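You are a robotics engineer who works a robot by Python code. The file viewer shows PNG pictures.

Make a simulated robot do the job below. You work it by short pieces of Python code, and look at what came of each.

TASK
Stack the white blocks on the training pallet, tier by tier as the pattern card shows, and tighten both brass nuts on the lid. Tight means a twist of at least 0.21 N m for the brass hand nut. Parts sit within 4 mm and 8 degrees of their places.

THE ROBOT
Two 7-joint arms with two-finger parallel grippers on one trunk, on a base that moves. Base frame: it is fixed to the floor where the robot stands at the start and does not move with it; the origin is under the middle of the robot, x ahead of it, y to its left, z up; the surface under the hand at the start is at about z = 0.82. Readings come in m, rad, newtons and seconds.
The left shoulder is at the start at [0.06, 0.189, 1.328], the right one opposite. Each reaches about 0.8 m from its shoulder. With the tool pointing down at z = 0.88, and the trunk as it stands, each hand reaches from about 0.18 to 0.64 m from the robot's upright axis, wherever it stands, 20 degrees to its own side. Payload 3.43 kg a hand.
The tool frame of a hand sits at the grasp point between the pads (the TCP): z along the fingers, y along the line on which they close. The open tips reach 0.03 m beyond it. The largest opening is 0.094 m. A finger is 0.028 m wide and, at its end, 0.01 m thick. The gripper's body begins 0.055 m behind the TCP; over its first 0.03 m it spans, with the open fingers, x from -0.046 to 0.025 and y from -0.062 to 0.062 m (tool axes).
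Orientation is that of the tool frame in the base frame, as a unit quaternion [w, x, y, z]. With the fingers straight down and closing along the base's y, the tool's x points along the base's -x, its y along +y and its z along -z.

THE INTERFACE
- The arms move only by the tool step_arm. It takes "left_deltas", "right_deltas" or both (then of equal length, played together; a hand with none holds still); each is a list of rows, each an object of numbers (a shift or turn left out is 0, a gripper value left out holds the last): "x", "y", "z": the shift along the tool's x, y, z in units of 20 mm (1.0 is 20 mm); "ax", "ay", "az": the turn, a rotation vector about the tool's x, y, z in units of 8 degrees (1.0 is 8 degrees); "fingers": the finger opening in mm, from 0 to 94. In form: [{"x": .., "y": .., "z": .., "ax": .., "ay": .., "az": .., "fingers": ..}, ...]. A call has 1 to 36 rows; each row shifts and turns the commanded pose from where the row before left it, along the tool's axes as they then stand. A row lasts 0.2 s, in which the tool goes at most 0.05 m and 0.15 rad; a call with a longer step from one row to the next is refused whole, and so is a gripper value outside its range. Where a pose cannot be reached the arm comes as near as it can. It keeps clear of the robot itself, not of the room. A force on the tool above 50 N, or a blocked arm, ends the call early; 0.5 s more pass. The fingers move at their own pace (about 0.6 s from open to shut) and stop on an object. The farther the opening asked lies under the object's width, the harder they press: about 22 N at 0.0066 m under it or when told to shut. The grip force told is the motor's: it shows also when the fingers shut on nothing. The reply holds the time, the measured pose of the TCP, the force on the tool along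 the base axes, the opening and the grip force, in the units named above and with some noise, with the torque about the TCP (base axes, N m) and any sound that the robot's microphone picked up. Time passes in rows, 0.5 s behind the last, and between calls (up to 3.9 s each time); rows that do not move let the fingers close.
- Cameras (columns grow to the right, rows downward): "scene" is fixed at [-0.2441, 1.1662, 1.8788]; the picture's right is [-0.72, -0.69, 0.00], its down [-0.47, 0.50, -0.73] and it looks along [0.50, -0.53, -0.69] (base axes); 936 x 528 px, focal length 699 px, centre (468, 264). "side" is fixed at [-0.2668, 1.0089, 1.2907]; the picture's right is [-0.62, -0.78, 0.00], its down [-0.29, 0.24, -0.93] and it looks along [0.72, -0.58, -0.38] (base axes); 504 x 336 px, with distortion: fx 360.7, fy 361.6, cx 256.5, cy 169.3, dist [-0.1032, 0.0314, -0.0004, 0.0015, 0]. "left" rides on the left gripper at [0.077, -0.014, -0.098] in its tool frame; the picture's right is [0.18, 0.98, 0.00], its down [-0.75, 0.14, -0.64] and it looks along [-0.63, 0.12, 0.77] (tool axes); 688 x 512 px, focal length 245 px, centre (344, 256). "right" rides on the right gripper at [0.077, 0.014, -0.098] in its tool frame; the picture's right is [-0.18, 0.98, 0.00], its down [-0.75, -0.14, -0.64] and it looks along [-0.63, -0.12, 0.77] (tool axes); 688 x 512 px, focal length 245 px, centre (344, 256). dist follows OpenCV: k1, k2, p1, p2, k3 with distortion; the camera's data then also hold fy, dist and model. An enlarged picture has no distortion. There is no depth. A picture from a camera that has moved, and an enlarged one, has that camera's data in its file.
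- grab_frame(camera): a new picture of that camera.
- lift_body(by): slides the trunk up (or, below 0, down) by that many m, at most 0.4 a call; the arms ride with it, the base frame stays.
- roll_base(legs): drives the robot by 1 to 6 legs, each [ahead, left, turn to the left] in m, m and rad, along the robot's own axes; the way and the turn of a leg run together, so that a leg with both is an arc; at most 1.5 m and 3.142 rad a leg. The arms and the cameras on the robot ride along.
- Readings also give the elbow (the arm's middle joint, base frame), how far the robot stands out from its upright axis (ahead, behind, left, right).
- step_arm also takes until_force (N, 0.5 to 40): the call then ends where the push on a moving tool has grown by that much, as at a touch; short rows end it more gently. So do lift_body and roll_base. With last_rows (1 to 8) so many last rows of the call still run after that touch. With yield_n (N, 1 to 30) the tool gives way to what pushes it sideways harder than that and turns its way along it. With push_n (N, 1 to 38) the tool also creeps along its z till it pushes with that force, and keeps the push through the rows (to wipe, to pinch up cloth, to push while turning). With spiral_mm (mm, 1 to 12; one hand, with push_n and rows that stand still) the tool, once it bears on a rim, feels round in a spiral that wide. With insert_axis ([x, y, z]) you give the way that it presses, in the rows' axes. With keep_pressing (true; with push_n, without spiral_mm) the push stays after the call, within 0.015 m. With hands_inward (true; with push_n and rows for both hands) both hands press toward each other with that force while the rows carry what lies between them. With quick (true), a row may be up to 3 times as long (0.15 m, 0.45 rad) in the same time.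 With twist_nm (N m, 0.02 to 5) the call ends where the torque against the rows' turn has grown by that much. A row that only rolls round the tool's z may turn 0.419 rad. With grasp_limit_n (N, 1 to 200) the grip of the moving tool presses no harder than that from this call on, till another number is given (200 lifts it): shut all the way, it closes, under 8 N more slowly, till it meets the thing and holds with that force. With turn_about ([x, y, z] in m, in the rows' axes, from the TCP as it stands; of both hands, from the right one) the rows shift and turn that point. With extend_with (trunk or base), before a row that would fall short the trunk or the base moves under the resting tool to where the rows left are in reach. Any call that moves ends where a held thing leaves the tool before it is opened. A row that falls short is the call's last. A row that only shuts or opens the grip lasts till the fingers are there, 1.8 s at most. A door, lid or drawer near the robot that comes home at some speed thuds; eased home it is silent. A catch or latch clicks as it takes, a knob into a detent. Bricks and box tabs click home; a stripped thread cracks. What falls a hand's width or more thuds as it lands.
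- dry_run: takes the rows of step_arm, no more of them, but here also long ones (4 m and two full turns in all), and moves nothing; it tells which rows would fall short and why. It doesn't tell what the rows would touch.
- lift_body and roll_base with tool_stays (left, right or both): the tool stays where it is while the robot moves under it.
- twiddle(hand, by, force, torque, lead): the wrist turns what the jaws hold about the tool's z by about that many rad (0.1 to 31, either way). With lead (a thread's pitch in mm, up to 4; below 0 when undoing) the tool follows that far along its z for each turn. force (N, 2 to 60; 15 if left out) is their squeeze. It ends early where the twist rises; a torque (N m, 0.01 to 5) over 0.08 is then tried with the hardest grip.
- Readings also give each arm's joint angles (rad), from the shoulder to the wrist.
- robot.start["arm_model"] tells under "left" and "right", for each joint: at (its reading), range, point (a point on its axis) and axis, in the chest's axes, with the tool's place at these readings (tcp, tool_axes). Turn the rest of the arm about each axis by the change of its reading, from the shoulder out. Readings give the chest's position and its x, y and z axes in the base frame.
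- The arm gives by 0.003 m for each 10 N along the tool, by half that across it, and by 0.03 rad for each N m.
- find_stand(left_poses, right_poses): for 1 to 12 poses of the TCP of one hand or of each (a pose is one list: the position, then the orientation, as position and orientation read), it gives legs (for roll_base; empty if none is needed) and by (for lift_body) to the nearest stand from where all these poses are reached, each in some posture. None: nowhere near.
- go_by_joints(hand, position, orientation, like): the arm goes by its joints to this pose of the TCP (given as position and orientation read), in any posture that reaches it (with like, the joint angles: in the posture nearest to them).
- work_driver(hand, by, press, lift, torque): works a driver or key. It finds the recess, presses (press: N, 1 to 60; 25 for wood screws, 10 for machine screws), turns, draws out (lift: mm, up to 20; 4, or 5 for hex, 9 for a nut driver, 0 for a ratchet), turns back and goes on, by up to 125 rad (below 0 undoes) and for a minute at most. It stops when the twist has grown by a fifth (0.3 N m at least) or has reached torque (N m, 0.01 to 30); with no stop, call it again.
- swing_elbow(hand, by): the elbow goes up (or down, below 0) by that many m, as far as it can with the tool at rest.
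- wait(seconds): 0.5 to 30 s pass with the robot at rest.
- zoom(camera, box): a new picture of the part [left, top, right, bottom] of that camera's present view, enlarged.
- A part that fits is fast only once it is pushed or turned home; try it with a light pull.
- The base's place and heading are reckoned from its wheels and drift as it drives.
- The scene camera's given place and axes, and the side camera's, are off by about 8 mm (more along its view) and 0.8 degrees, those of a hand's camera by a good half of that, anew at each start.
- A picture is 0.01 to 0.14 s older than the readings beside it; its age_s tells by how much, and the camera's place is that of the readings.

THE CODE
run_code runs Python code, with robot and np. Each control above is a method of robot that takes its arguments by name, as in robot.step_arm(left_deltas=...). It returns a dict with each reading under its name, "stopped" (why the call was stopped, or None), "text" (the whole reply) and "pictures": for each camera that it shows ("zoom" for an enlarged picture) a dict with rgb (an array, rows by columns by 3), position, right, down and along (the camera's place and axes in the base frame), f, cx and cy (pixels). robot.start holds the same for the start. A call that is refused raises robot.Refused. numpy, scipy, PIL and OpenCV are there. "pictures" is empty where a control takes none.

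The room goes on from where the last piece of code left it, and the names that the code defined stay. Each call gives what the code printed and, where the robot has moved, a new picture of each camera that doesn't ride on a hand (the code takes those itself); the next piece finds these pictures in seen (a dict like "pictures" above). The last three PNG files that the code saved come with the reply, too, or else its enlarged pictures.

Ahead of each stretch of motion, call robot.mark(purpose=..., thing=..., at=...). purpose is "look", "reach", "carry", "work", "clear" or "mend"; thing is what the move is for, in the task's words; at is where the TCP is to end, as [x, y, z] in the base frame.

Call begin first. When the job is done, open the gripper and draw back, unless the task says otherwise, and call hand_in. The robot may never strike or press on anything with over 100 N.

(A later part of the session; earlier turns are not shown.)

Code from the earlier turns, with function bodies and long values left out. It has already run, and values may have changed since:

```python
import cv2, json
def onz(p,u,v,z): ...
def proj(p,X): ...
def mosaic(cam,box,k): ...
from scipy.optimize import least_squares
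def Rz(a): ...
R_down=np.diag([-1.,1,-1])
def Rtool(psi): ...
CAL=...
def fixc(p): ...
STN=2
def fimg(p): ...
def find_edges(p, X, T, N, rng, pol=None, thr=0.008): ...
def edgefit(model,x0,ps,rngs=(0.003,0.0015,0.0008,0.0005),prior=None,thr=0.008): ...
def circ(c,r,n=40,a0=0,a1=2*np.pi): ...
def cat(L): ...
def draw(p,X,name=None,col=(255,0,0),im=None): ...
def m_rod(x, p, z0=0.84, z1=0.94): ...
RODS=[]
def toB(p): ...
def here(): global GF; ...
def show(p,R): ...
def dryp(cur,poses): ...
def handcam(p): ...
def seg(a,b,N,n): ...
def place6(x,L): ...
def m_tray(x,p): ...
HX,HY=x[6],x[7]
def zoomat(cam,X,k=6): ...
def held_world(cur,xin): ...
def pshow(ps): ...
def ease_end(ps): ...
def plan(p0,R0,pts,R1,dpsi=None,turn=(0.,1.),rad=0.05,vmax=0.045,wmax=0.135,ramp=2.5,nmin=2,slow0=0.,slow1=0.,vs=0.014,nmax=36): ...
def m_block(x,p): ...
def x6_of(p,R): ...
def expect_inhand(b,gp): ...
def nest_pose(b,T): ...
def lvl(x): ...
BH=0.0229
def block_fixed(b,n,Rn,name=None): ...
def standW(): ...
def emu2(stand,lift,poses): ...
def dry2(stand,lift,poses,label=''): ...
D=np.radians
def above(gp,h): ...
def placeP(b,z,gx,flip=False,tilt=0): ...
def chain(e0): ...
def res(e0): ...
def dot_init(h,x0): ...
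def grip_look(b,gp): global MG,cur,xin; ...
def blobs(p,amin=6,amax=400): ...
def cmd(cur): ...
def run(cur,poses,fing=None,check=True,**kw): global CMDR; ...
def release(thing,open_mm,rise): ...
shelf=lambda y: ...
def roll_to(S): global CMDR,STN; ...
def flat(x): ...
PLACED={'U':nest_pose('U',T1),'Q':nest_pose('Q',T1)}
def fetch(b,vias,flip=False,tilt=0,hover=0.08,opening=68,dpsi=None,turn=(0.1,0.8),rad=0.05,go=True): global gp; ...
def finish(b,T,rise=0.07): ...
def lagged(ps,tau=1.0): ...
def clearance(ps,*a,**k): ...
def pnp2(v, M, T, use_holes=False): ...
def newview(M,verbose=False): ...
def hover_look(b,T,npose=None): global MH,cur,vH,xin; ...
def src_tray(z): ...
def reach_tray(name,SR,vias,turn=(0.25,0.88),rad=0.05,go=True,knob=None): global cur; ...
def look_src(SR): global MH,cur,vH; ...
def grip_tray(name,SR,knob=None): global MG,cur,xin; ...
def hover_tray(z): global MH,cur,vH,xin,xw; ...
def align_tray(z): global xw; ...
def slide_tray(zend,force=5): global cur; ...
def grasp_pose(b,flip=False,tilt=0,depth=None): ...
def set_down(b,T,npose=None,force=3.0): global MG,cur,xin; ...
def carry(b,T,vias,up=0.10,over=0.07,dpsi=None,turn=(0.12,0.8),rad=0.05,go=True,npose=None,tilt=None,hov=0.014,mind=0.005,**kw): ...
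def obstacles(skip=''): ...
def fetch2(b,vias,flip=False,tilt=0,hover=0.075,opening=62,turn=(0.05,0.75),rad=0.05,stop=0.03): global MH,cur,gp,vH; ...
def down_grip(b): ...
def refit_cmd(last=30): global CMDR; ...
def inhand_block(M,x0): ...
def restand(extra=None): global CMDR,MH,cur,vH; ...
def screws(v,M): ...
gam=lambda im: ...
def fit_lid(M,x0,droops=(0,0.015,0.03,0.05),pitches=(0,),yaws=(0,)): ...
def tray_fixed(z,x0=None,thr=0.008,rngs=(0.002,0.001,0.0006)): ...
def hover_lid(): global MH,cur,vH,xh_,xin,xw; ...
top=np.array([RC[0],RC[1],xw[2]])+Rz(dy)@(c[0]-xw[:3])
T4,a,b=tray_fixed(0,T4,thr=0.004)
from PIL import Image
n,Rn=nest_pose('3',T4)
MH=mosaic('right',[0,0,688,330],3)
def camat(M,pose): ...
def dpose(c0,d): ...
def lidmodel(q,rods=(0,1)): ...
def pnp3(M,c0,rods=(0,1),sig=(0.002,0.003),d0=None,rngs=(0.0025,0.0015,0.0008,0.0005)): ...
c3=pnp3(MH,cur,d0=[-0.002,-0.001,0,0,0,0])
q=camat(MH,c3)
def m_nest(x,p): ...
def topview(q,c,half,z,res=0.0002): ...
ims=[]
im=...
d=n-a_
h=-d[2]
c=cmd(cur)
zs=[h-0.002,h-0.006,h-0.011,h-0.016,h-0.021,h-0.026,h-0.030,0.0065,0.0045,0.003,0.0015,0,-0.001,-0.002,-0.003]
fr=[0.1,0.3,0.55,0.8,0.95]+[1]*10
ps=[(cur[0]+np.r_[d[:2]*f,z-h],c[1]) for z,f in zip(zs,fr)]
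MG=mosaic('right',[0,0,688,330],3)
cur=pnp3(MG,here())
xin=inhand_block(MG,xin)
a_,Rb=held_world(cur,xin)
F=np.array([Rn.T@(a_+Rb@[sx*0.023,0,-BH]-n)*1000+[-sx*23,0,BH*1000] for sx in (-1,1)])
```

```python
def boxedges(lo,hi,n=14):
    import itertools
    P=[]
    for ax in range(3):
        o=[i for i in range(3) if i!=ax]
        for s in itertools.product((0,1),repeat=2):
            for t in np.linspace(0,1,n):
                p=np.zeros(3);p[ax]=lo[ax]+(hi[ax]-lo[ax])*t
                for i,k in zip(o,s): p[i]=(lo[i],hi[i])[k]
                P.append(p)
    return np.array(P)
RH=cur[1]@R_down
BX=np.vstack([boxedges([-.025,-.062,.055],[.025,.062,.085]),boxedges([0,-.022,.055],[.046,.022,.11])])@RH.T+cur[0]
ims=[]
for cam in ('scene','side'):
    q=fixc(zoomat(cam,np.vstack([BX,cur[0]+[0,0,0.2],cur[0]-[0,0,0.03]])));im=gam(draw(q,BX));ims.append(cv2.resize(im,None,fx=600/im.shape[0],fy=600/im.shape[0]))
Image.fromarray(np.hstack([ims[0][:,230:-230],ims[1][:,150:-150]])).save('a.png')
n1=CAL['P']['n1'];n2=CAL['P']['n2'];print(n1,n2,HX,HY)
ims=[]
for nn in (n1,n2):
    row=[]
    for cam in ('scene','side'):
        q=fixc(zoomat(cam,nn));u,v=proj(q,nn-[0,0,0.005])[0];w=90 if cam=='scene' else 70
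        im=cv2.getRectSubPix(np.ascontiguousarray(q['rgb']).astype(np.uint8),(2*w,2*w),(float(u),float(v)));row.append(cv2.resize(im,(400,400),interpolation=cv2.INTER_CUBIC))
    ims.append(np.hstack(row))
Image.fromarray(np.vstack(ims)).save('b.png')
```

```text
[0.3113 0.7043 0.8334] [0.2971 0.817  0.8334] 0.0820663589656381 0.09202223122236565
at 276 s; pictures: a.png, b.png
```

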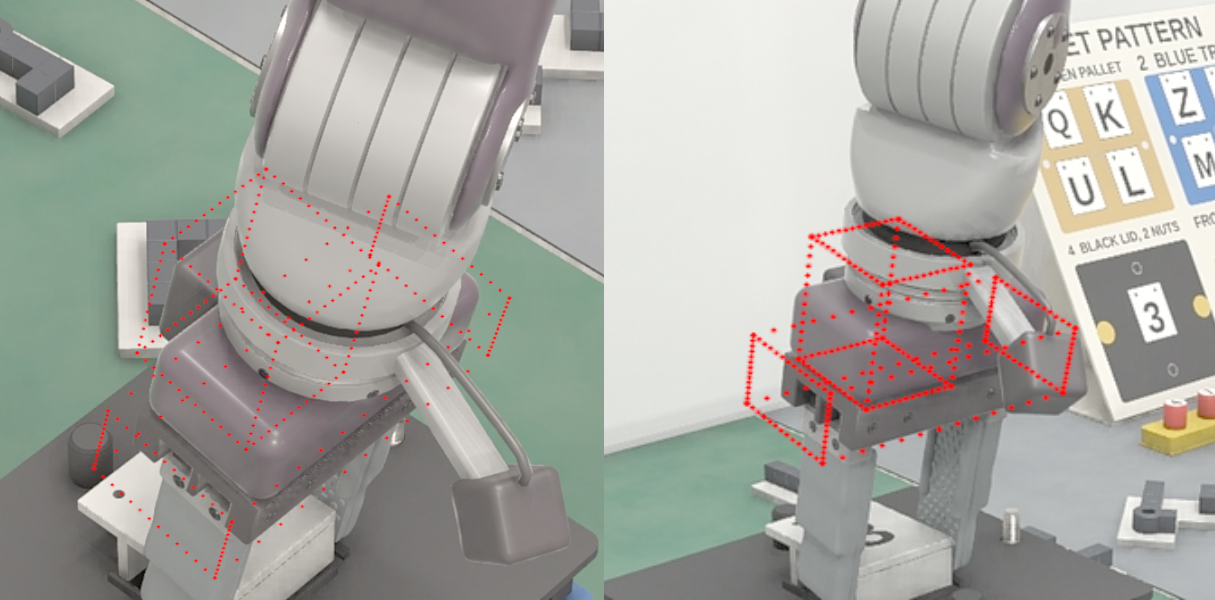

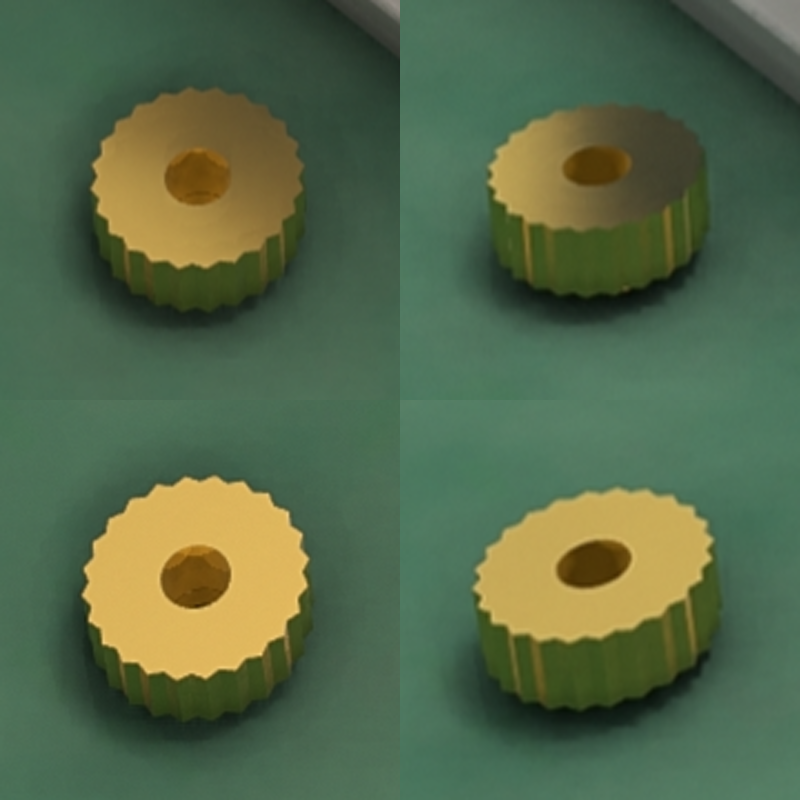

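```python
def m_nut(x,p):
    # x,y,z of the top face centre; hole circle + mean outer circle of the top
    return cat([circ(x[:3],0.0043,40)])+(None,)
def m_nut2(x,p):
    return cat([circ(x[:3],x[3],40),circ(x[:3],x[4],96)])+(None,)
NUT={}
for k_,nn in (('n1',n1),('n2',n2)):
    qs=[fixc(zoomat(cam,nn)) for cam in ('scene','side')]
    x,info=edgefit(m_nut,nn,qs,rngs=(0.002,0.0012,0.0007));print(k_,x,info)
    x2,info=edgefit(m_nut2,np.r_[x,0.0043,0.0133],qs,rngs=(0.001,0.0008));print('  ',x2,info);NUT[k_]=x
    print('   on z .8334:',[onz(q,*proj(q,x)[0],0.8334).round(4) for q in qs])
c=cmd(cur)
def tryposes(label,P):
    print(label,':',dryp(c,P)[:300].replace('\n',' | '))
up_=(cur[0]+[0,0,0.06],Rtool(0))
def spin(p,a,b,st=30): return [(np.array(p),Rtool(D(y))) for y in np.linspace(a,b,int(abs(b-a)/st)+2)]
L_=np.r_[RODS[0][:2],0.995];R_=np.r_[RODS[1][:2],0.995]
tryposes('n2 yaw100 then left rod',[up_,(n2+[0,0,.15],Rtool(D(90))),(n2+[0,0,.02],Rtool(D(100))),(n2+[0,0,.18],Rtool(D(100)))]+spin(L_,170,-100))
tryposes('n1 yaw-90',[up_,(n1+[0,0.008,.18],Rtool(D(-88))),(n1+[0,0.008,.02],Rtool(D(-88))),(n1+[0,0.008,.18],Rtool(D(-88))),(np.r_[T4[:2],1.03],Rtool(D(30)))]+spin(R_,150,-110))
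```

```text
n1 [0.3112 0.7043 0.8334] [(35, 40, 0.46), (31, 40, 0.44)]
   [0.3112 0.7043 0.8334 0.0042 0.0135] [(115, 136, 0.55), (120, 136, 0.36)]
   on z .8334: [array([0.3112, 0.7043, 0.8334]), array([0.3112, 0.7043, 0.8334])]
n2 [0.297  0.817  0.8336] [(40, 40, 0.11), (39, 40, 0.15)]
   [0.297  0.817  0.8336 0.0043 0.0135] [(123, 136, 0.63), (130, 136, 0.32)]
   on z .8334: [array([0.2971, 0.817 , 0.8334]), array([0.2972, 0.817 , 0.8334])]
n2 yaw100 then left rod : every row is in reach
n1 yaw-90 : every row is in reach
at 276 s; pictures: scene, side, 978_zoom.png, 979_zoom.png, 980_zoom.png
```

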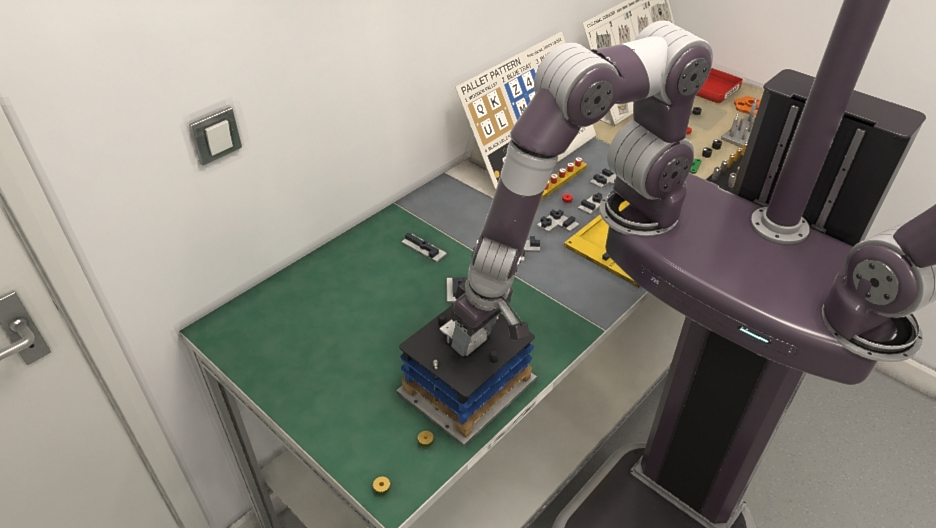

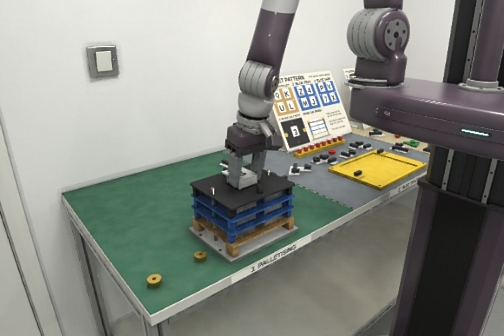

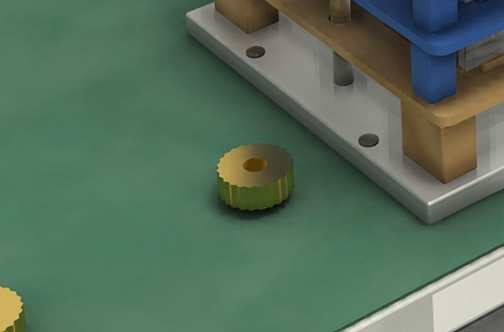

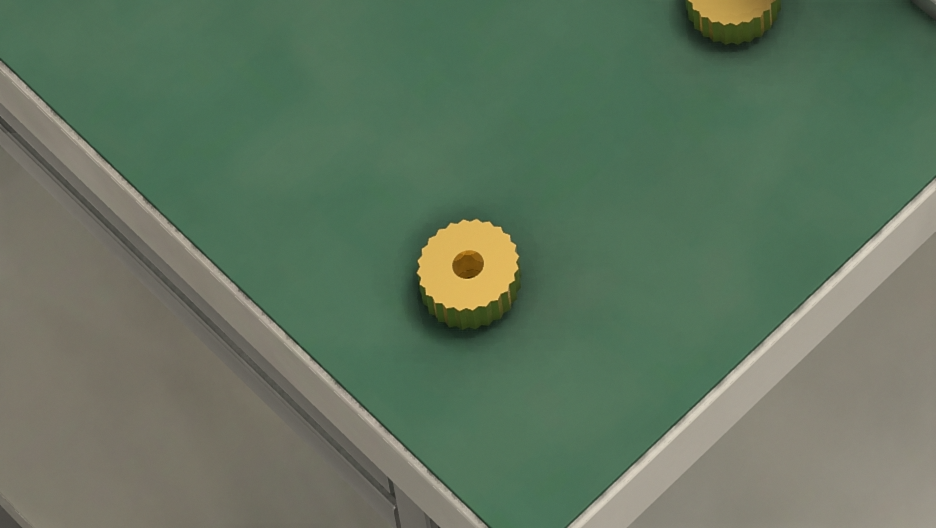

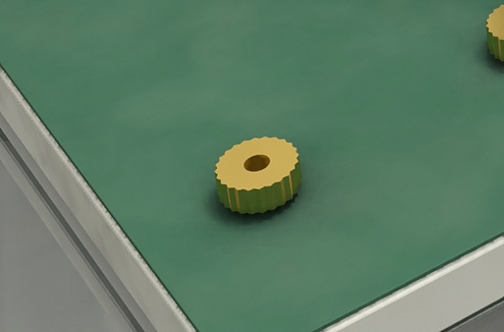

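```python
release('white block 3',62,0.04);PLACED['3']=(n,Rn)
x3=block_fixed('3',n,Rn,'b.png')
_obs1=obstacles
NUTPOS={'n1':NUT['n1'],'n2':NUT['n2']}
def obstacles(skip=''):
    O=_obs1(skip)
    O['knobs']=np.vstack([circ(T4[:3]+Rz(T4[3])@[s*0.062,0,z],0.008,12)[0] for s in (1,-1) for z in (0.005,0.0175)])
    O['sides']=np.vstack([boxedges([-HX,-HY,0],[HX,HY,0],30)@Rz(T4[3]).T+[T4[0],T4[1],z] for z in np.arange(0.9473,0.83,-0.008)])
    for k_,p_ in NUTPOS.items():
        if k_!=skip: O[k_]=np.vstack([circ(p_-[0,0,z],0.014,16)[0] for z in (0,0.007,0.013)])
    return O
cur=here();print(show(*cur),show(*cmd(cur)))
gp=(np.r_[NUT['n2'][:2],0.820+0.0035+0.03],Rtool(D(95)));c=cmd(cur)
ps=plan(c[0],c[1],[np.array([0.325,0.61,1.04]),gp[0]+[0.004,-0.03,0.15],gp[0]+[0,0,0.08],gp[0]+[0,0,0.024]],gp[1],turn=(0.0,0.85),rad=0.06,ramp=2.5,slow1=0.005)
print(clearance(ps,0.062));print(dryp(c,ps+[gp]));pshow(ps)
```

```text
time_s 278.1; stopped None; position [0.3355, 0.5621, 1.0277]; wrist_force [0.5, -0.1, 0.4]; ft_torque [0.03, 0.01, 0.01]; gripper_width 0.0619; gripper_force 0.0; joint angles [0.297, -0.052, 1.159, 1.672, -0.637, 0.367, 1.869]; trunk travel left (down, up) [-0.842, 0.148]
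  >> right joints allow a turn about the tool's z of: [1.222, -5.76]
3 fixed cams: off nest (mm) [0.19 0.6  0.25] deg [ 0.02 -0.25 -0.34] [(71, 104, 0.4), (90, 104, 0.31)]
[0.3281 0.5657 1.0274] yaw 1.59 zaxis [223.6   1.9] [0.3281 0.5657 1.0274] yaw 1.71 zaxis [217.7   3.6]
clearance [('n2', np.float64(22.0), 'f1', 17.0), ('3', np.float64(27.0), 'f2', 0.0), ('rods', np.float64(31.7), 'f2', 5.5), ('sides', np.float64(42.9), 'f2', 6.25)] rows 18
clearance [('n2', np.float64(22.2), 'f1', 20.0), ('3', np.float64(27.0), 'f2', 0.0), ('rods', np.float64(31.3), 'f2', 6.5), ('sides', np.float64(42.9), 'f2', 7.0)] rows 21
0.022027074584497656
every row is in reach
    [0.328 0.574 1.029] 1.9
    [0.325 0.597 1.033] 5.0
    [0.323 0.621 1.033] 11.9
    [0.321 0.64  1.031] 19.5
    [0.318 0.659 1.029] 27.2
    [0.316 0.678 1.026] 34.9
    [0.313 0.697 1.022] 42.5
    [0.311 0.716 1.018] 50.2
    [0.308 0.735 1.014] 57.9
    [0.305 0.754 1.008] 65.5
    [0.303 0.772 1.   ] 73.2
    [0.301 0.787 0.989] 80.8
    [0.299 0.8   0.972] 88.5
    [0.298 0.812 0.937] 94.8
    [0.297 0.816 0.906] 95.0
    [0.297 0.817 0.888] 95.0
    [0.297 0.817 0.88 ] 95.0
    [0.297 0.817 0.878] 95.0
at 278 s; pictures: scene, side, b.png
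```

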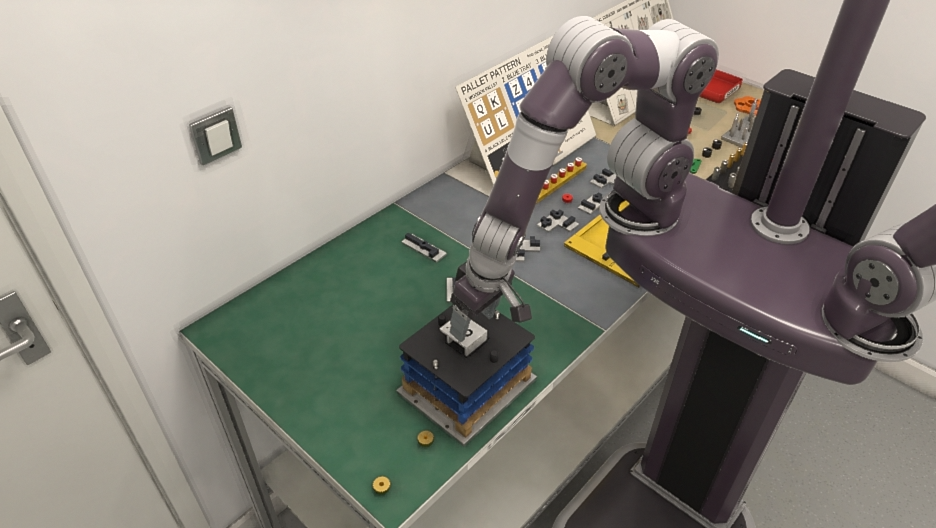

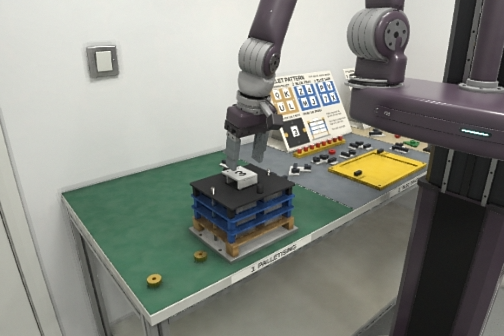

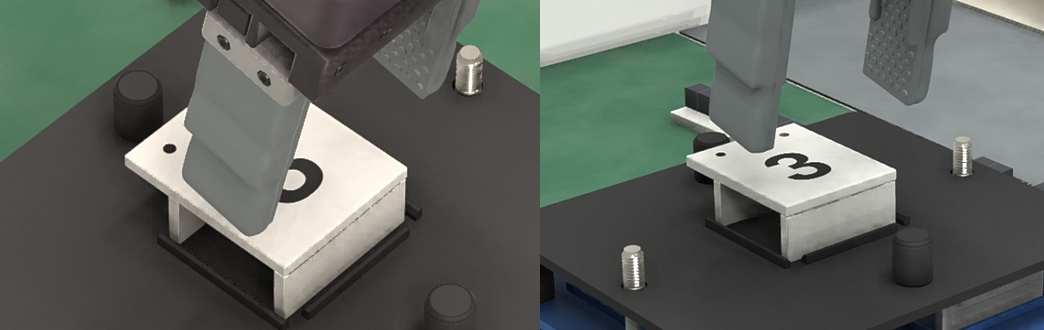

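```python
robot.mark(purpose='reach',thing='brass nut',at=toB(gp[0]))
run(c,ps,fing=[None]*3+[42]*(len(ps)-3))
cur=here();print(show(*cur),'aim',show(*gp))
MH=mosaic('right',[0,0,688,330],3)
def nut_inhand(M,x0,free_z=False,png=None):
    # top-face centre in frame H; tilt in x[3:5]
    h=handcam(M);fimg(h)
    def m(x,p):
        a=cat([circ([0,0,0],0.0043,40),circ([0,0,0],0.0135,96)])
        return place6([x[0],x[1],x[2],0,x[3],x[4]],a)+(None,)
    x,info=edgefit(m,x0,[h],rngs=(0.002,0.0012,0.0008),prior=[.01,.01,.01 if free_z else 0.0002,.005,.005])
    print('nut in H',(x[:3]*1000).round(2),np.degrees(x[3:]).round(2),info)
    if png:
        im=draw(h,m(x,None)[0]);u,v=proj(h,x[:3])[0];Image.fromarray(cv2.resize(cv2.getRectSubPix(im,(400,300),(float(u),float(v))),None,fx=2,fy=2,interpolation=cv2.INTER_CUBIC)).save(png)
    return x
RH=cur[1]@R_down;xe=np.r_[RH.T@(NUT['n2']-cur[0]),0,0];print('expected',(xe[:3]*1000).round(2))
xn=nut_inhand(MH,xe,False,'b.png');xn2=nut_inhand(MH,xn,True)
Image.fromarray(cv2.resize(draw(camat(MH,cur),np.vstack([circ(NUT['n1'],0.0135,30)[0],circ(NUT['n2'],0.0135,30)[0]])),None,fx=0.5,fy=0.5,interpolation=cv2.INTER_AREA)).save('a.png')
```

```text
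time_s 282.2; stopped None; position [0.3076, 0.8156, 0.8765]; wrist_force [0.1, 0.2, 0.5]; ft_torque [-0.02, 0.03, -0.01]; gripper_width 0.042; gripper_force 0.0; joint angles [0.195, 1.375, 0.309, 0.665, -0.003, 0.789, -0.255]; trunk travel left (down, up) [-0.842, 0.148]
  >> right joints allow a turn about the tool's z of: [3.142, -2.618]
[0.2985 0.8182 0.8772] yaw 94.93 zaxis [3.5 1.2] aim [0.297  0.817  0.8535] yaw 95.00 zaxis [0. 0.]
expected [ -1.03   1.71 -43.59]
nut in H [ -1.07   1.67 -43.57] [-0.05 -0.06] [(116, 136, 0.71)]
nut in H [ -1.27   1.68 -43.26] [-0.07 -0.07] [(117, 136, 0.74)]
at 282 s; pictures: scene, side, b.png, a.png
```

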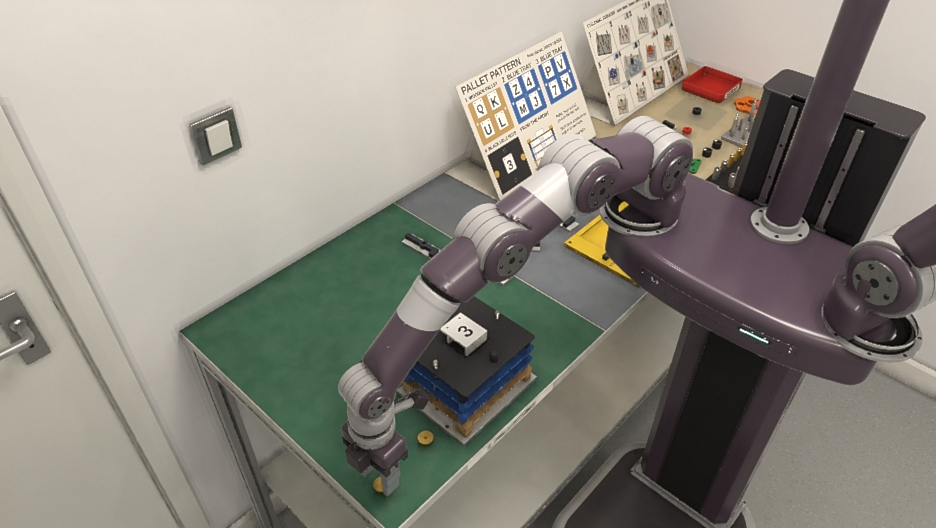

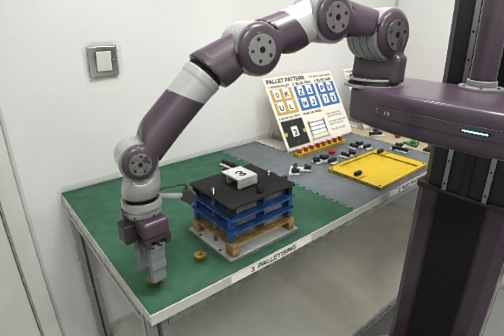

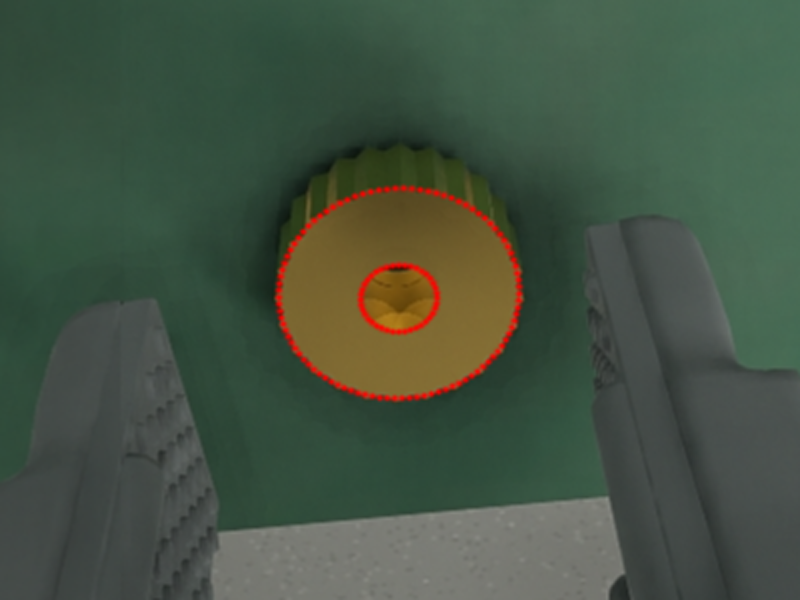

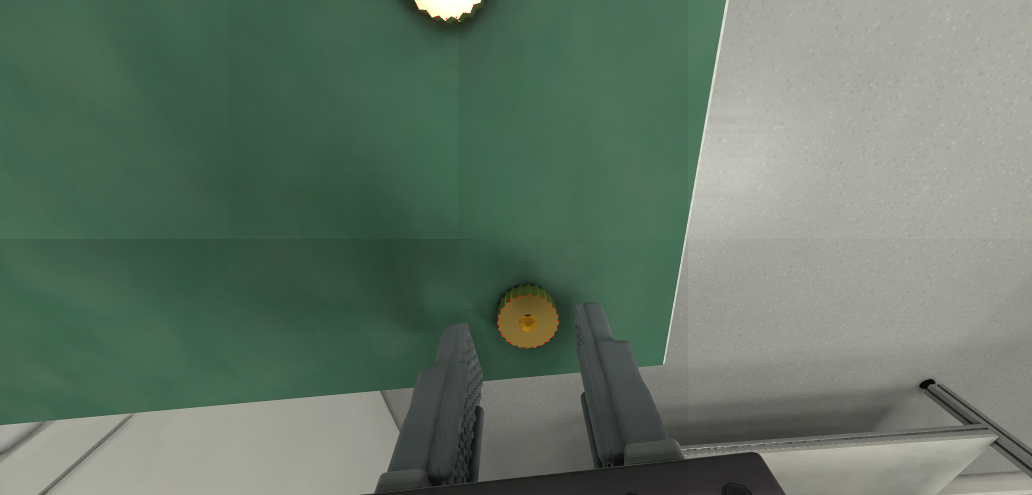

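```python
def down_nut(xn,want):
    global cur,MG
    c=cmd(cur);RH=cur[1]@R_down;d=RH@(xn[:3]-want)
    ps=plan(c[0],c[1],[c[0]+d*[1,1,0.45],c[0]+d],c[1],rad=0.005,vmax=0.009,ramp=2)
    run(c,ps,until_force=6)
    cur=here();RH=cur[1]@R_down
    MG=mosaic('right',[230,130,459,300],3);x=nut_inhand(MG,np.r_[want,0,0],True,'a.png');print(show(*cur));return x
want=np.array([0,0,-0.0201]);xn=down_nut((xn+xn2)/2,want)
```

```text
time_s 283.9; stopped None; position [0.3059, 0.8145, 0.8525]; wrist_force [-1.0, 0.1, -0.9]; ft_torque [-0.05, 0.02, 0.01]; gripper_width 0.042; gripper_force 0.1; joint angles [0.194, 1.464, 0.279, 0.609, -0.003, 0.785, -0.251]; trunk travel left (down, up) [-0.842, 0.148]
  >> right joints allow a turn about the tool's z of: [3.142, -2.618]
nut in H [  0.09   0.12 -19.36] [-0.03  0.03] [(105, 136, 0.71)]
[0.2976 0.8171 0.8525] yaw 94.98 zaxis [2.8 2.5]
at 284 s; pictures: scene, side, a.png
```

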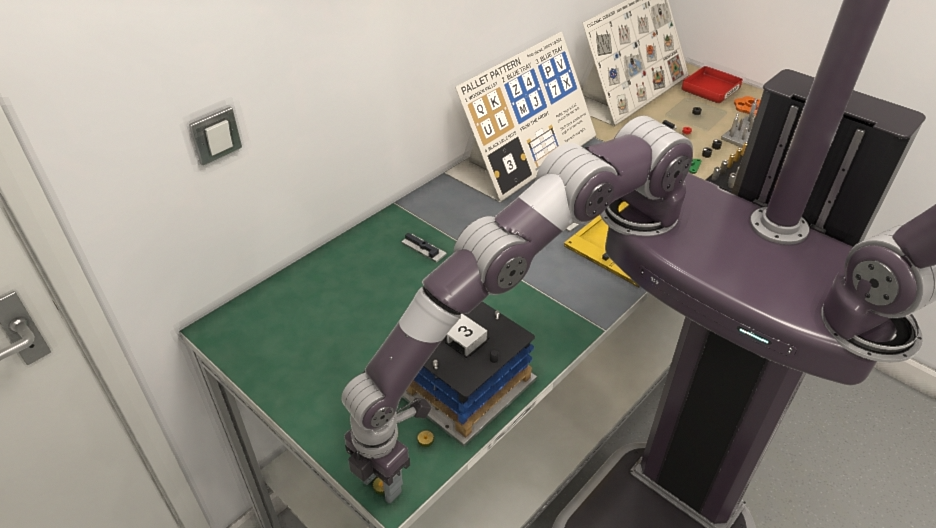

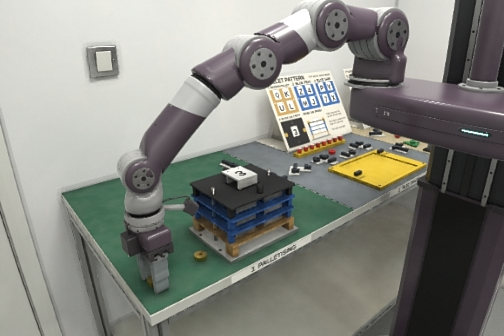

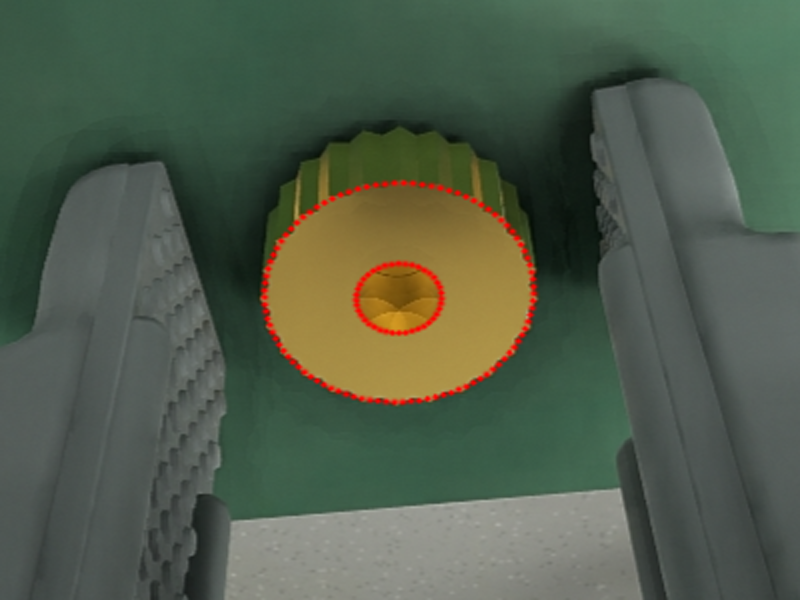

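```python
c=cmd(cur);run(c,[c],fing=[0])
MG=mosaic('right',[230,130,459,300],3);xn=nut_inhand(MG,xn,True,'a.png');cur=here();print(show(*cur))
NH=0.0134;TIP=0.9613
def over_rod(i,yaw,xn,gap):
    R=Rtool(yaw);RH=R@R_down;return np.r_[RODS[i][:2],TIP+gap+NH]-RH@xn[:3],R
tp=over_rod(0,D(170),xn,0.0);c=cmd(cur)
ps=plan(c[0],c[1],[c[0]+[0,-0.005,0.16],tp[0]+[-0.004,0.015,0.06],tp[0]+[0,0,0.03],tp[0]+[0,0,0.012]],tp[1],turn=(0.1,0.88),rad=0.07,vmax=0.036,ramp=3,slow0=0.006,slow1=0.01)
NBOX=([-.014,-.014,-NH],[.014,.014,0])
print(clearance(ps[2:],0.027,held=(np.r_[xn[:3],0,0,0],)+NBOX,skip='n2'));print(dryp(c,ps+[tp]+spin(tp[0],170,-100)));pshow(ps)
```

```text
time_s 285.6; stopped None; position [0.3057, 0.8145, 0.8526]; wrist_force [0.1, -1.0, -0.2]; ft_torque [-0.01, -0.03, -0.04]; gripper_width 0.0268; gripper_force 22.0; joint angles [0.194, 1.466, 0.278, 0.607, -0.007, 0.789, -0.25]; trunk travel left (down, up) [-0.842, 0.148]
  >> left_mean force: [0.21, -0.24, -0.01]
  >> right_mean force: [-0.04, -0.12, 0.07]
  >> right joints allow a turn about the tool's z of: [3.142, -2.618]
nut in H [ -0.46   0.07 -19.3 ] [0.02 0.23] [(103, 136, 0.68)]
[0.2974 0.8162 0.8528] yaw 94.92 zaxis [ 5.6 -0.5]
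clearance [('rods', np.float64(12.0), 'held', 15.0), ('tray', np.float64(25.9), 'held', 15.0), ('sides', np.float64(26.0), 'held', 15.0), ('3', np.float64(27.5), 'f1', 15.0)] rows 16
clearance [('rods', np.float64(12.2), 'held', 18.0), ('tray', np.float64(26.1), 'held', 18.0), ('sides', np.float64(26.2), 'held', 18.0), ('3', np.float64(27.5), 'f1', 18.0)] rows 19
0.011999999999999912
every row is in reach
    [0.297 0.816 0.855] 95.0
    [0.297 0.816 0.862] 95.0
    [0.297 0.815 0.877] 95.0
    [0.297 0.815 0.905] 96.0
    [0.297 0.814 0.937] 103.0
    [0.298 0.812 0.959] 110.7
    [0.299 0.806 0.98 ] 118.4
    [0.302 0.794 0.999] 126.2
    [0.306 0.779 1.014] 133.9
    [0.311 0.76  1.025] 141.7
    [0.317 0.74  1.032] 149.4
    [0.322 0.719 1.038] 157.1
    [0.329 0.697 1.043] 164.9
    [0.337 0.664 1.045] 169.9
    [0.341 0.649 1.028] 170.0
    [0.342 0.646 1.015] 170.0
    [0.342 0.646 1.008] 170.0
    [0.342 0.646 1.006] 170.0
at 286 s; pictures: scene, side, a.png
```

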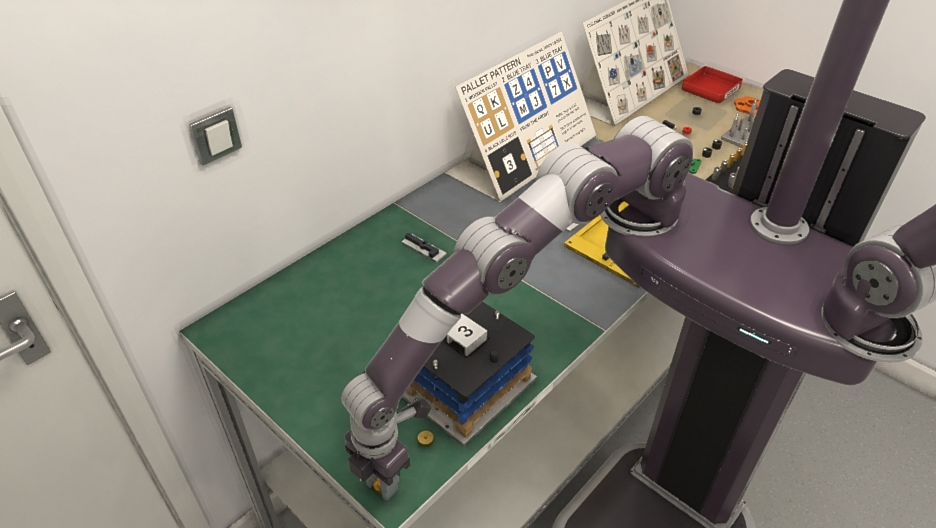

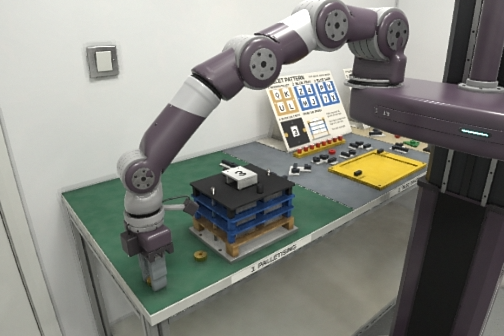

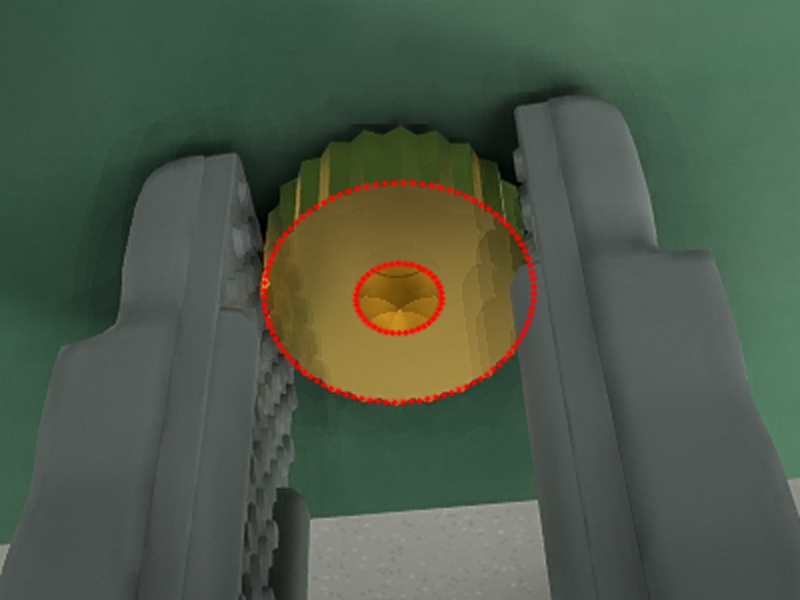

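```python
robot.mark(purpose='carry',thing='brass nut',at=toB(tp[0]))
run(c,ps);NUTPOS.pop('n2')
def nut_fixed(top,png=None,R=None):
    qs=[fixc(zoomat(cam,top)) for cam in ('scene','side')]
    def m(x,p):
        return cat([circ(x[:3],0.0043,40),circ(x[:3],0.0135,96)])+(None,)
    x,info=edgefit(m,top,qs,rngs=(0.0015,0.001,0.0007),prior=[.005,.005,.002])
    print('fixed cams: nut top',x,'vs guess',((x-top)*1000).round(2),info)
    if png:
        ims=[]
        for q in qs:
            im=draw(q,m(x,None)[0][::3]);u,v=proj(q,x-[0,0,0.008])[0];w=130 if q['cam']=='scene' else 100
            ims.append(cv2.resize(cv2.getRectSubPix(im,(2*w,2*w),(float(u),float(v))),(600,600),interpolation=cv2.INTER_CUBIC))
        Image.fromarray(np.hstack(ims)).save(png)
    return x
def nut_look(i):
    global cur,xn,MH,top
    MH=mosaic('right',[0,0,688,330],3);c0=here();cur=pnp3(MH,c0,rods=(1-i,));xn=nut_inhand(MH,xn,True)
    top=cur[0]+cur[1]@R_down@xn[:3];ref=np.r_[RODS[i][:2],TIP+NH];print(show(*cur))
    print('hand cam: nut - rod (mm)',((top-ref)*1000).round(2),' readings:',((c0[0]+c0[1]@R_down@xn[:3]-ref)*1000).round(2))
    xf=nut_fixed(top,'b.png');print('fixed: nut - rod (mm)',((xf-ref)*1000).round(2))
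    q=camat(MH,cur);Image.fromarray(cv2.resize(gam(draw(q,np.vstack([lidmodel(q)[0],m_block(x6_of(*PLACED['3']),None)[0]]))),None,fx=0.6,fy=0.6,interpolation=cv2.INTER_AREA)).save('a.png')
    return top-ref,xf-ref
e1,e2=nut_look(0)
```

```text
time_s 289.5; stopped None; position [0.3494, 0.6433, 1.0074]; wrist_force [-0.4, 0.1, -0.5]; ft_torque [0.03, -0.01, 0.01]; gripper_width 0.0268; gripper_force 22.0; joint angles [0.387, 0.436, 0.733, 1.539, -0.005, 0.433, -1.752]; trunk travel left (down, up) [-0.842, 0.148]
  >> right joints allow a turn about the tool's z of: [4.712, -1.222]
pnp3 edges 47 31 d [-0.29  0.51 -0.14 -0.61  4.6   2.24]
nut in H [ -0.34   0.05 -19.54] [0.01 0.28] [(89, 136, 0.51)]
[0.3414 0.6461 1.0071] yaw 170.02 zaxis [-1.3 -0.6]
hand cam: nut - rod (mm) [-0.94  0.14 12.88]  readings: [-0.56 -0.36 13.02]
fixed cams: nut top [0.3412 0.6459 0.9872] vs guess [-0.51  0.   -0.37] [(75, 136, 0.56), (98, 136, 0.39)]
fixed: nut - rod (mm) [-1.44  0.14 12.5 ]
at 290 s; pictures: scene, side, b.png, a.png
```

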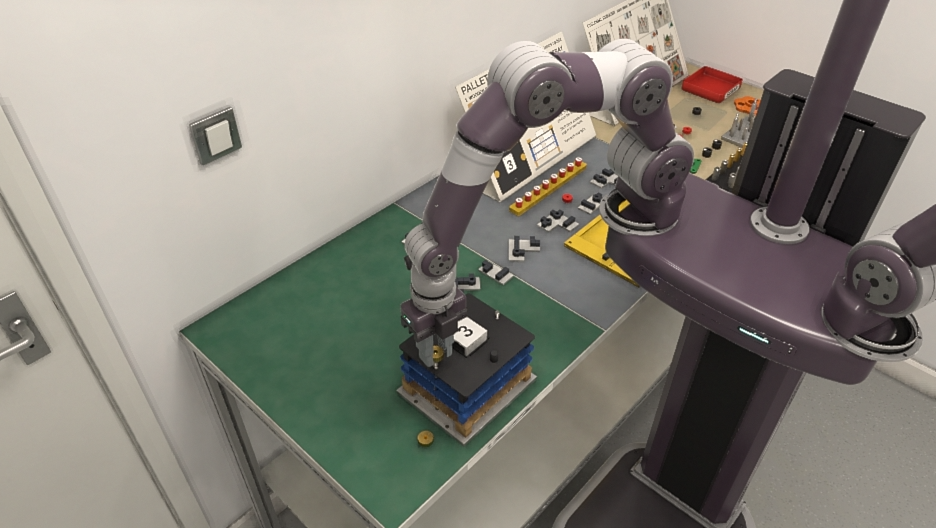

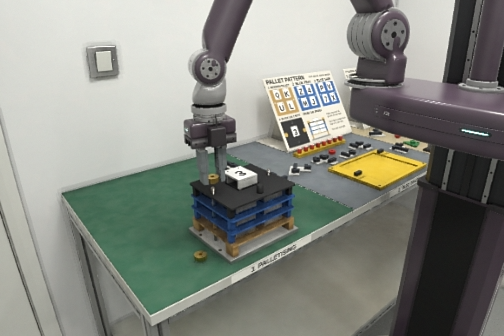

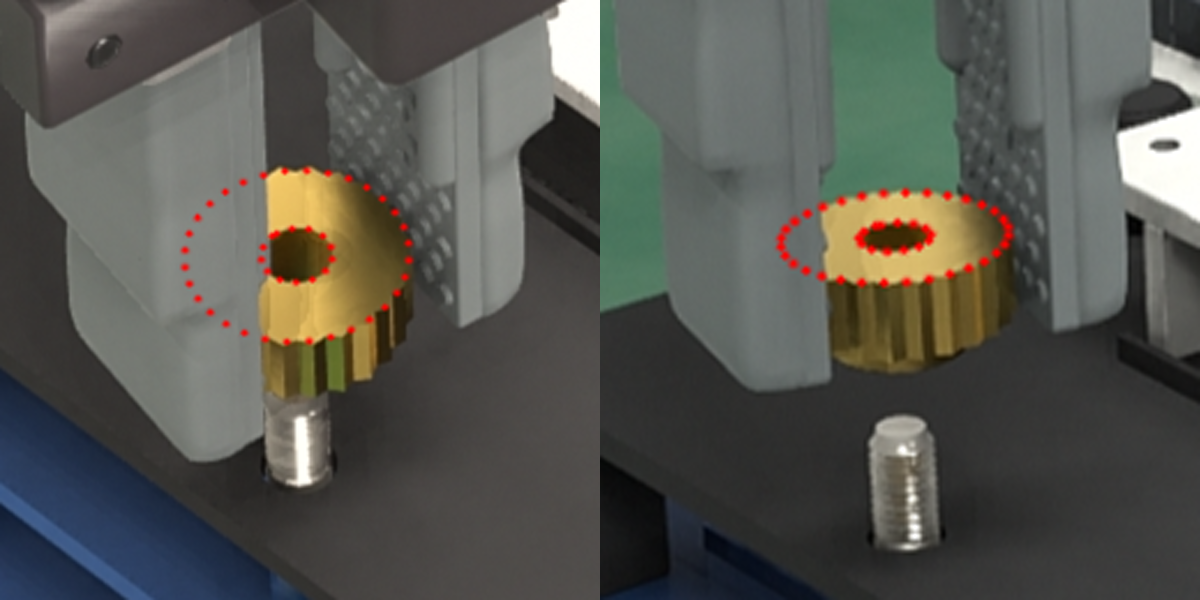

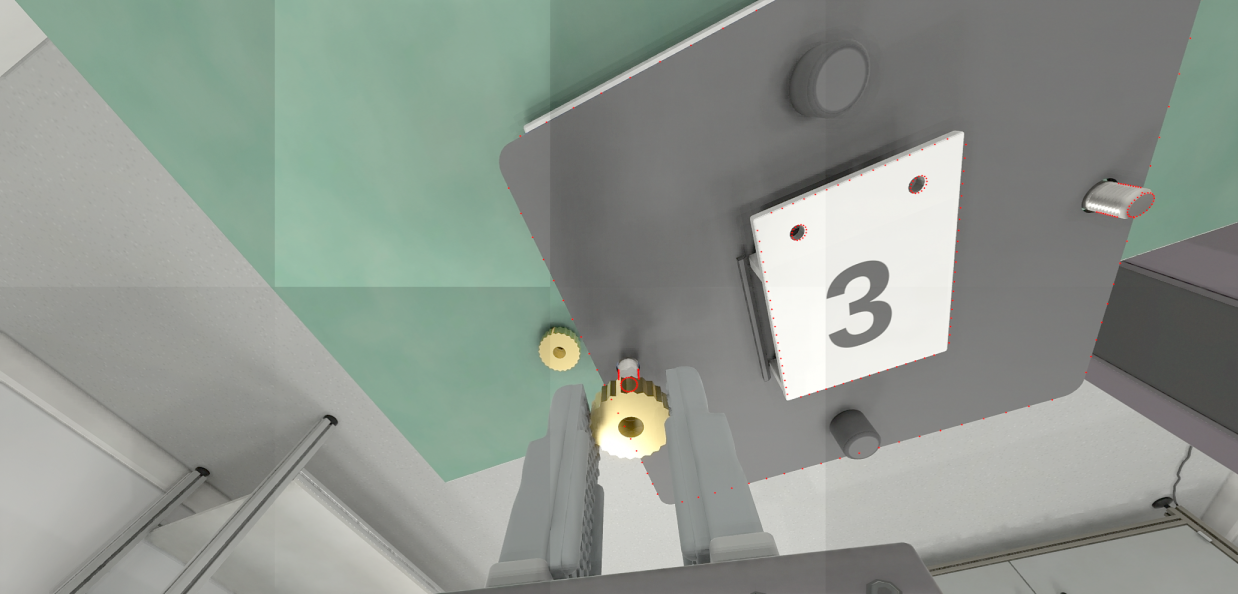

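```python
def rod_fixed(i,png=None,extra=None):
    t=np.r_[RODS[i][:2],TIP];qs=[fixc(zoomat(cam,t)) for cam in ('scene','side')]
    def m(x,p):
        a=m_rod(np.r_[x[:2],0.0039],p,0.9495,0.958)
        return cat([circ(x[:3],0.0031,24),a[:3]])+(None,)
    x,info=edgefit(m,t,qs,rngs=(0.001,0.0007),prior=[.001,.001,.001])
    print('rod tip',x,((x-t)*1000).round(2),info)
    if png:
        ims=[]
        for q in qs:
            P=[m(t,q)[0][::2],np.array([t+[0,0,z] for z in np.arange(0,0.035,0.002)])]
            u,v=proj(q,t+[0,0,0.008])[0];w=100 if q['cam']=='scene' else 75;k=700/(2*w)
            im=cv2.resize(cv2.getRectSubPix(np.ascontiguousarray(q['rgb']).astype(np.uint8),(2*w,2*w),(float(u-.5),float(v-.5))),(700,700),interpolation=cv2.INTER_CUBIC)
            for a,b in proj(q,np.vstack(P)): cv2.circle(im,(int(round(350+(a-u)*k)),int(round(350+(b-v)*k))),1,(255,0,0),-1)
            ims.append(im)
        Image.fromarray(np.hstack(ims)).save(png)
    return x
xr=rod_fixed(0,'a.png');xr1=rod_fixed(1,'b.png')
for _ in range(3): print(((nut_fixed(top)-np.r_[RODS[0][:2],TIP+NH])*1000).round(2))
```

```text
rod tip [0.3423 0.6459 0.962 ] [-0.31  0.14  0.68] [(54, 84, 0.45), (78, 84, 0.21)]
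rod tip [0.3471 0.4858 0.9617] [ 0.01 -0.06  0.44] [(80, 84, 0.33), (71, 84, 0.49)]
fixed cams: nut top [0.3412 0.6459 0.9872] vs guess [-0.5  -0.01 -0.38] [(78, 136, 0.55), (99, 136, 0.4)]
[-1.44  0.13 12.5 ]
fixed cams: nut top [0.3412 0.6459 0.9872] vs guess [-0.5   0.01 -0.37] [(74, 136, 0.52), (94, 136, 0.37)]
[-1.44  0.15 12.51]
fixed cams: nut top [0.3412 0.646  0.9872] vs guess [-0.51  0.02 -0.36] [(73, 136, 0.52), (96, 136, 0.35)]
[-1.45  0.16 12.52]
at 290 s; pictures: a.png, b.png
```

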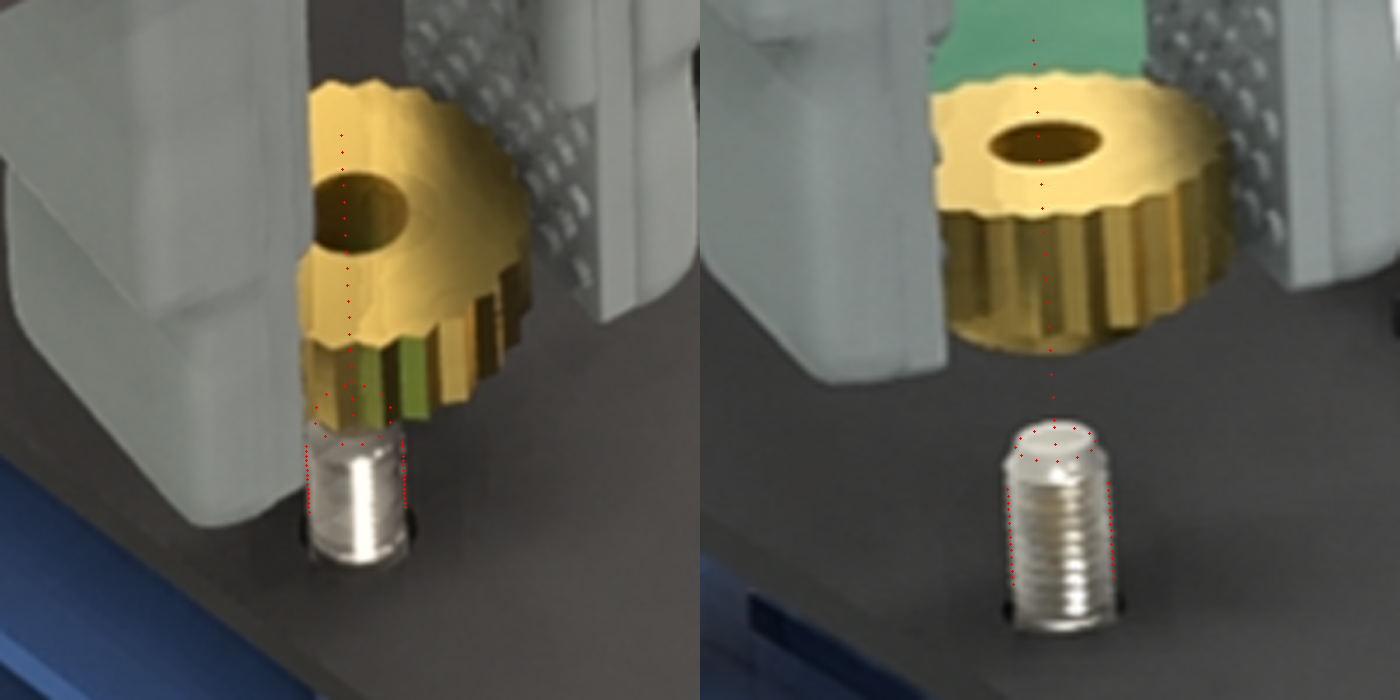

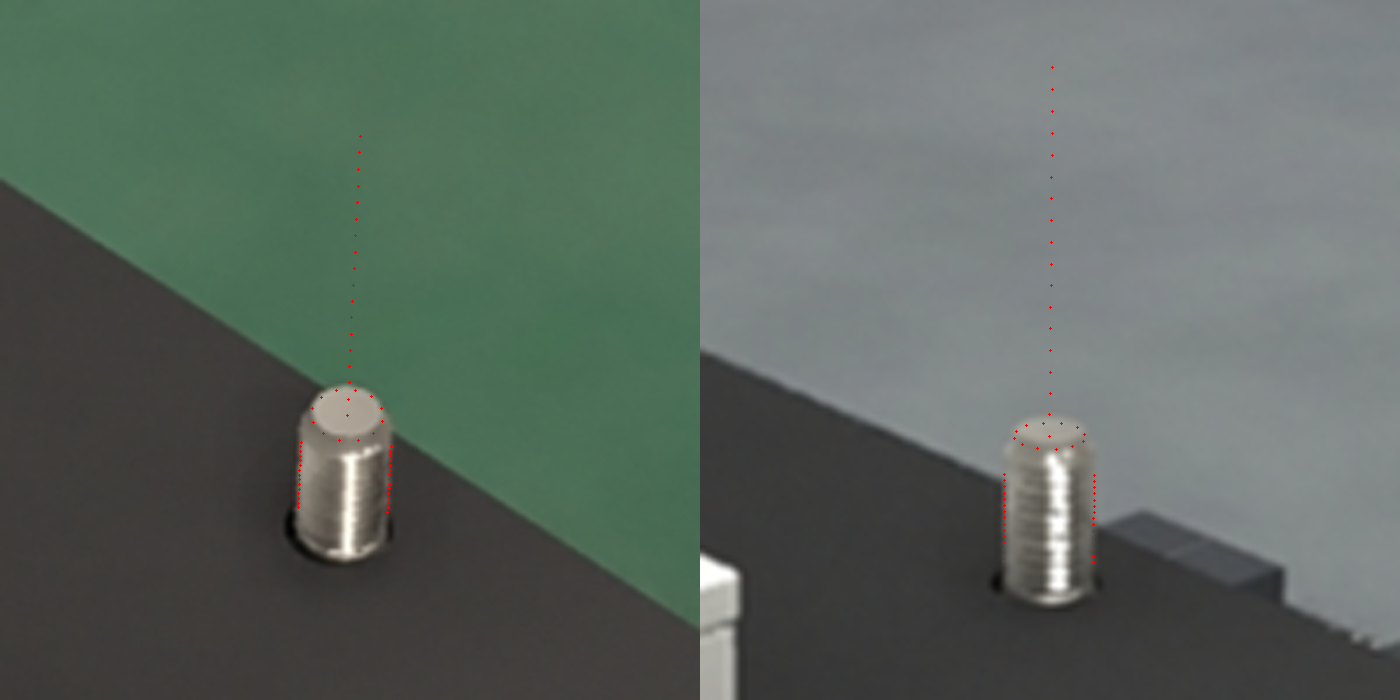

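```python
TIP=0.9617
def onto_rod(err,extra=0.006):
    h=err[2];c=cmd(cur)
    zs=[h-0.001,h-0.003,h-0.0055,h-0.008];zs=[z for z in zs if z>0.003];fr=list(np.minimum([0.35,0.75,1,1][:len(zs)],1));fr[-1]=1
    z2=list(np.arange(0.0025,-extra-1e-6,-0.001));zs+=z2;fr+=[1]*len(z2)
    ps=[(cur[0]+np.r_[-err[:2]*f,z-h],c[1]) for z,f in zip(zs,fr)]
    return run(c,ps,until_force=3.0)
r=onto_rod(np.array([-0.00105,0.0001,0.0122]))
e1,e2=nut_look(0)
```

```text
time_s 292.5; stopped None; position [0.3504, 0.6422, 0.9893]; wrist_force [1.1, 0.3, -0.5]; ft_torque [0.01, 0.01, 0.05]; gripper_width 0.0268; gripper_force 21.9; joint angles [0.393, 0.482, 0.747, 1.513, -0.005, 0.398, -1.756]; trunk travel left (down, up) [-0.842, 0.148]
  >> right joints allow a turn about the tool's z of: [4.712, -1.222]
pnp3 edges 42 32 d [-0.26  0.15  0.04 -0.52  5.55  5.13]
nut in H [ -0.56   0.06 -19.25] [0.07 0.27] [(101, 136, 0.64)]
[0.3425 0.6456 0.9894] yaw 170.13 zaxis [-2.8 -1. ]
hand cam: nut - rod (mm) [ 0.39 -0.35 -4.97]  readings: [ 0.76 -0.49 -5.01]
fixed cams: nut top [0.3427 0.6455 0.9697] vs guess [-0.3   0.07 -0.42] [(75, 136, 0.47), (104, 136, 0.4)]
fixed: nut - rod (mm) [ 0.1  -0.28 -5.39]
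at 292 s; pictures: scene, side, b.png, a.png
```

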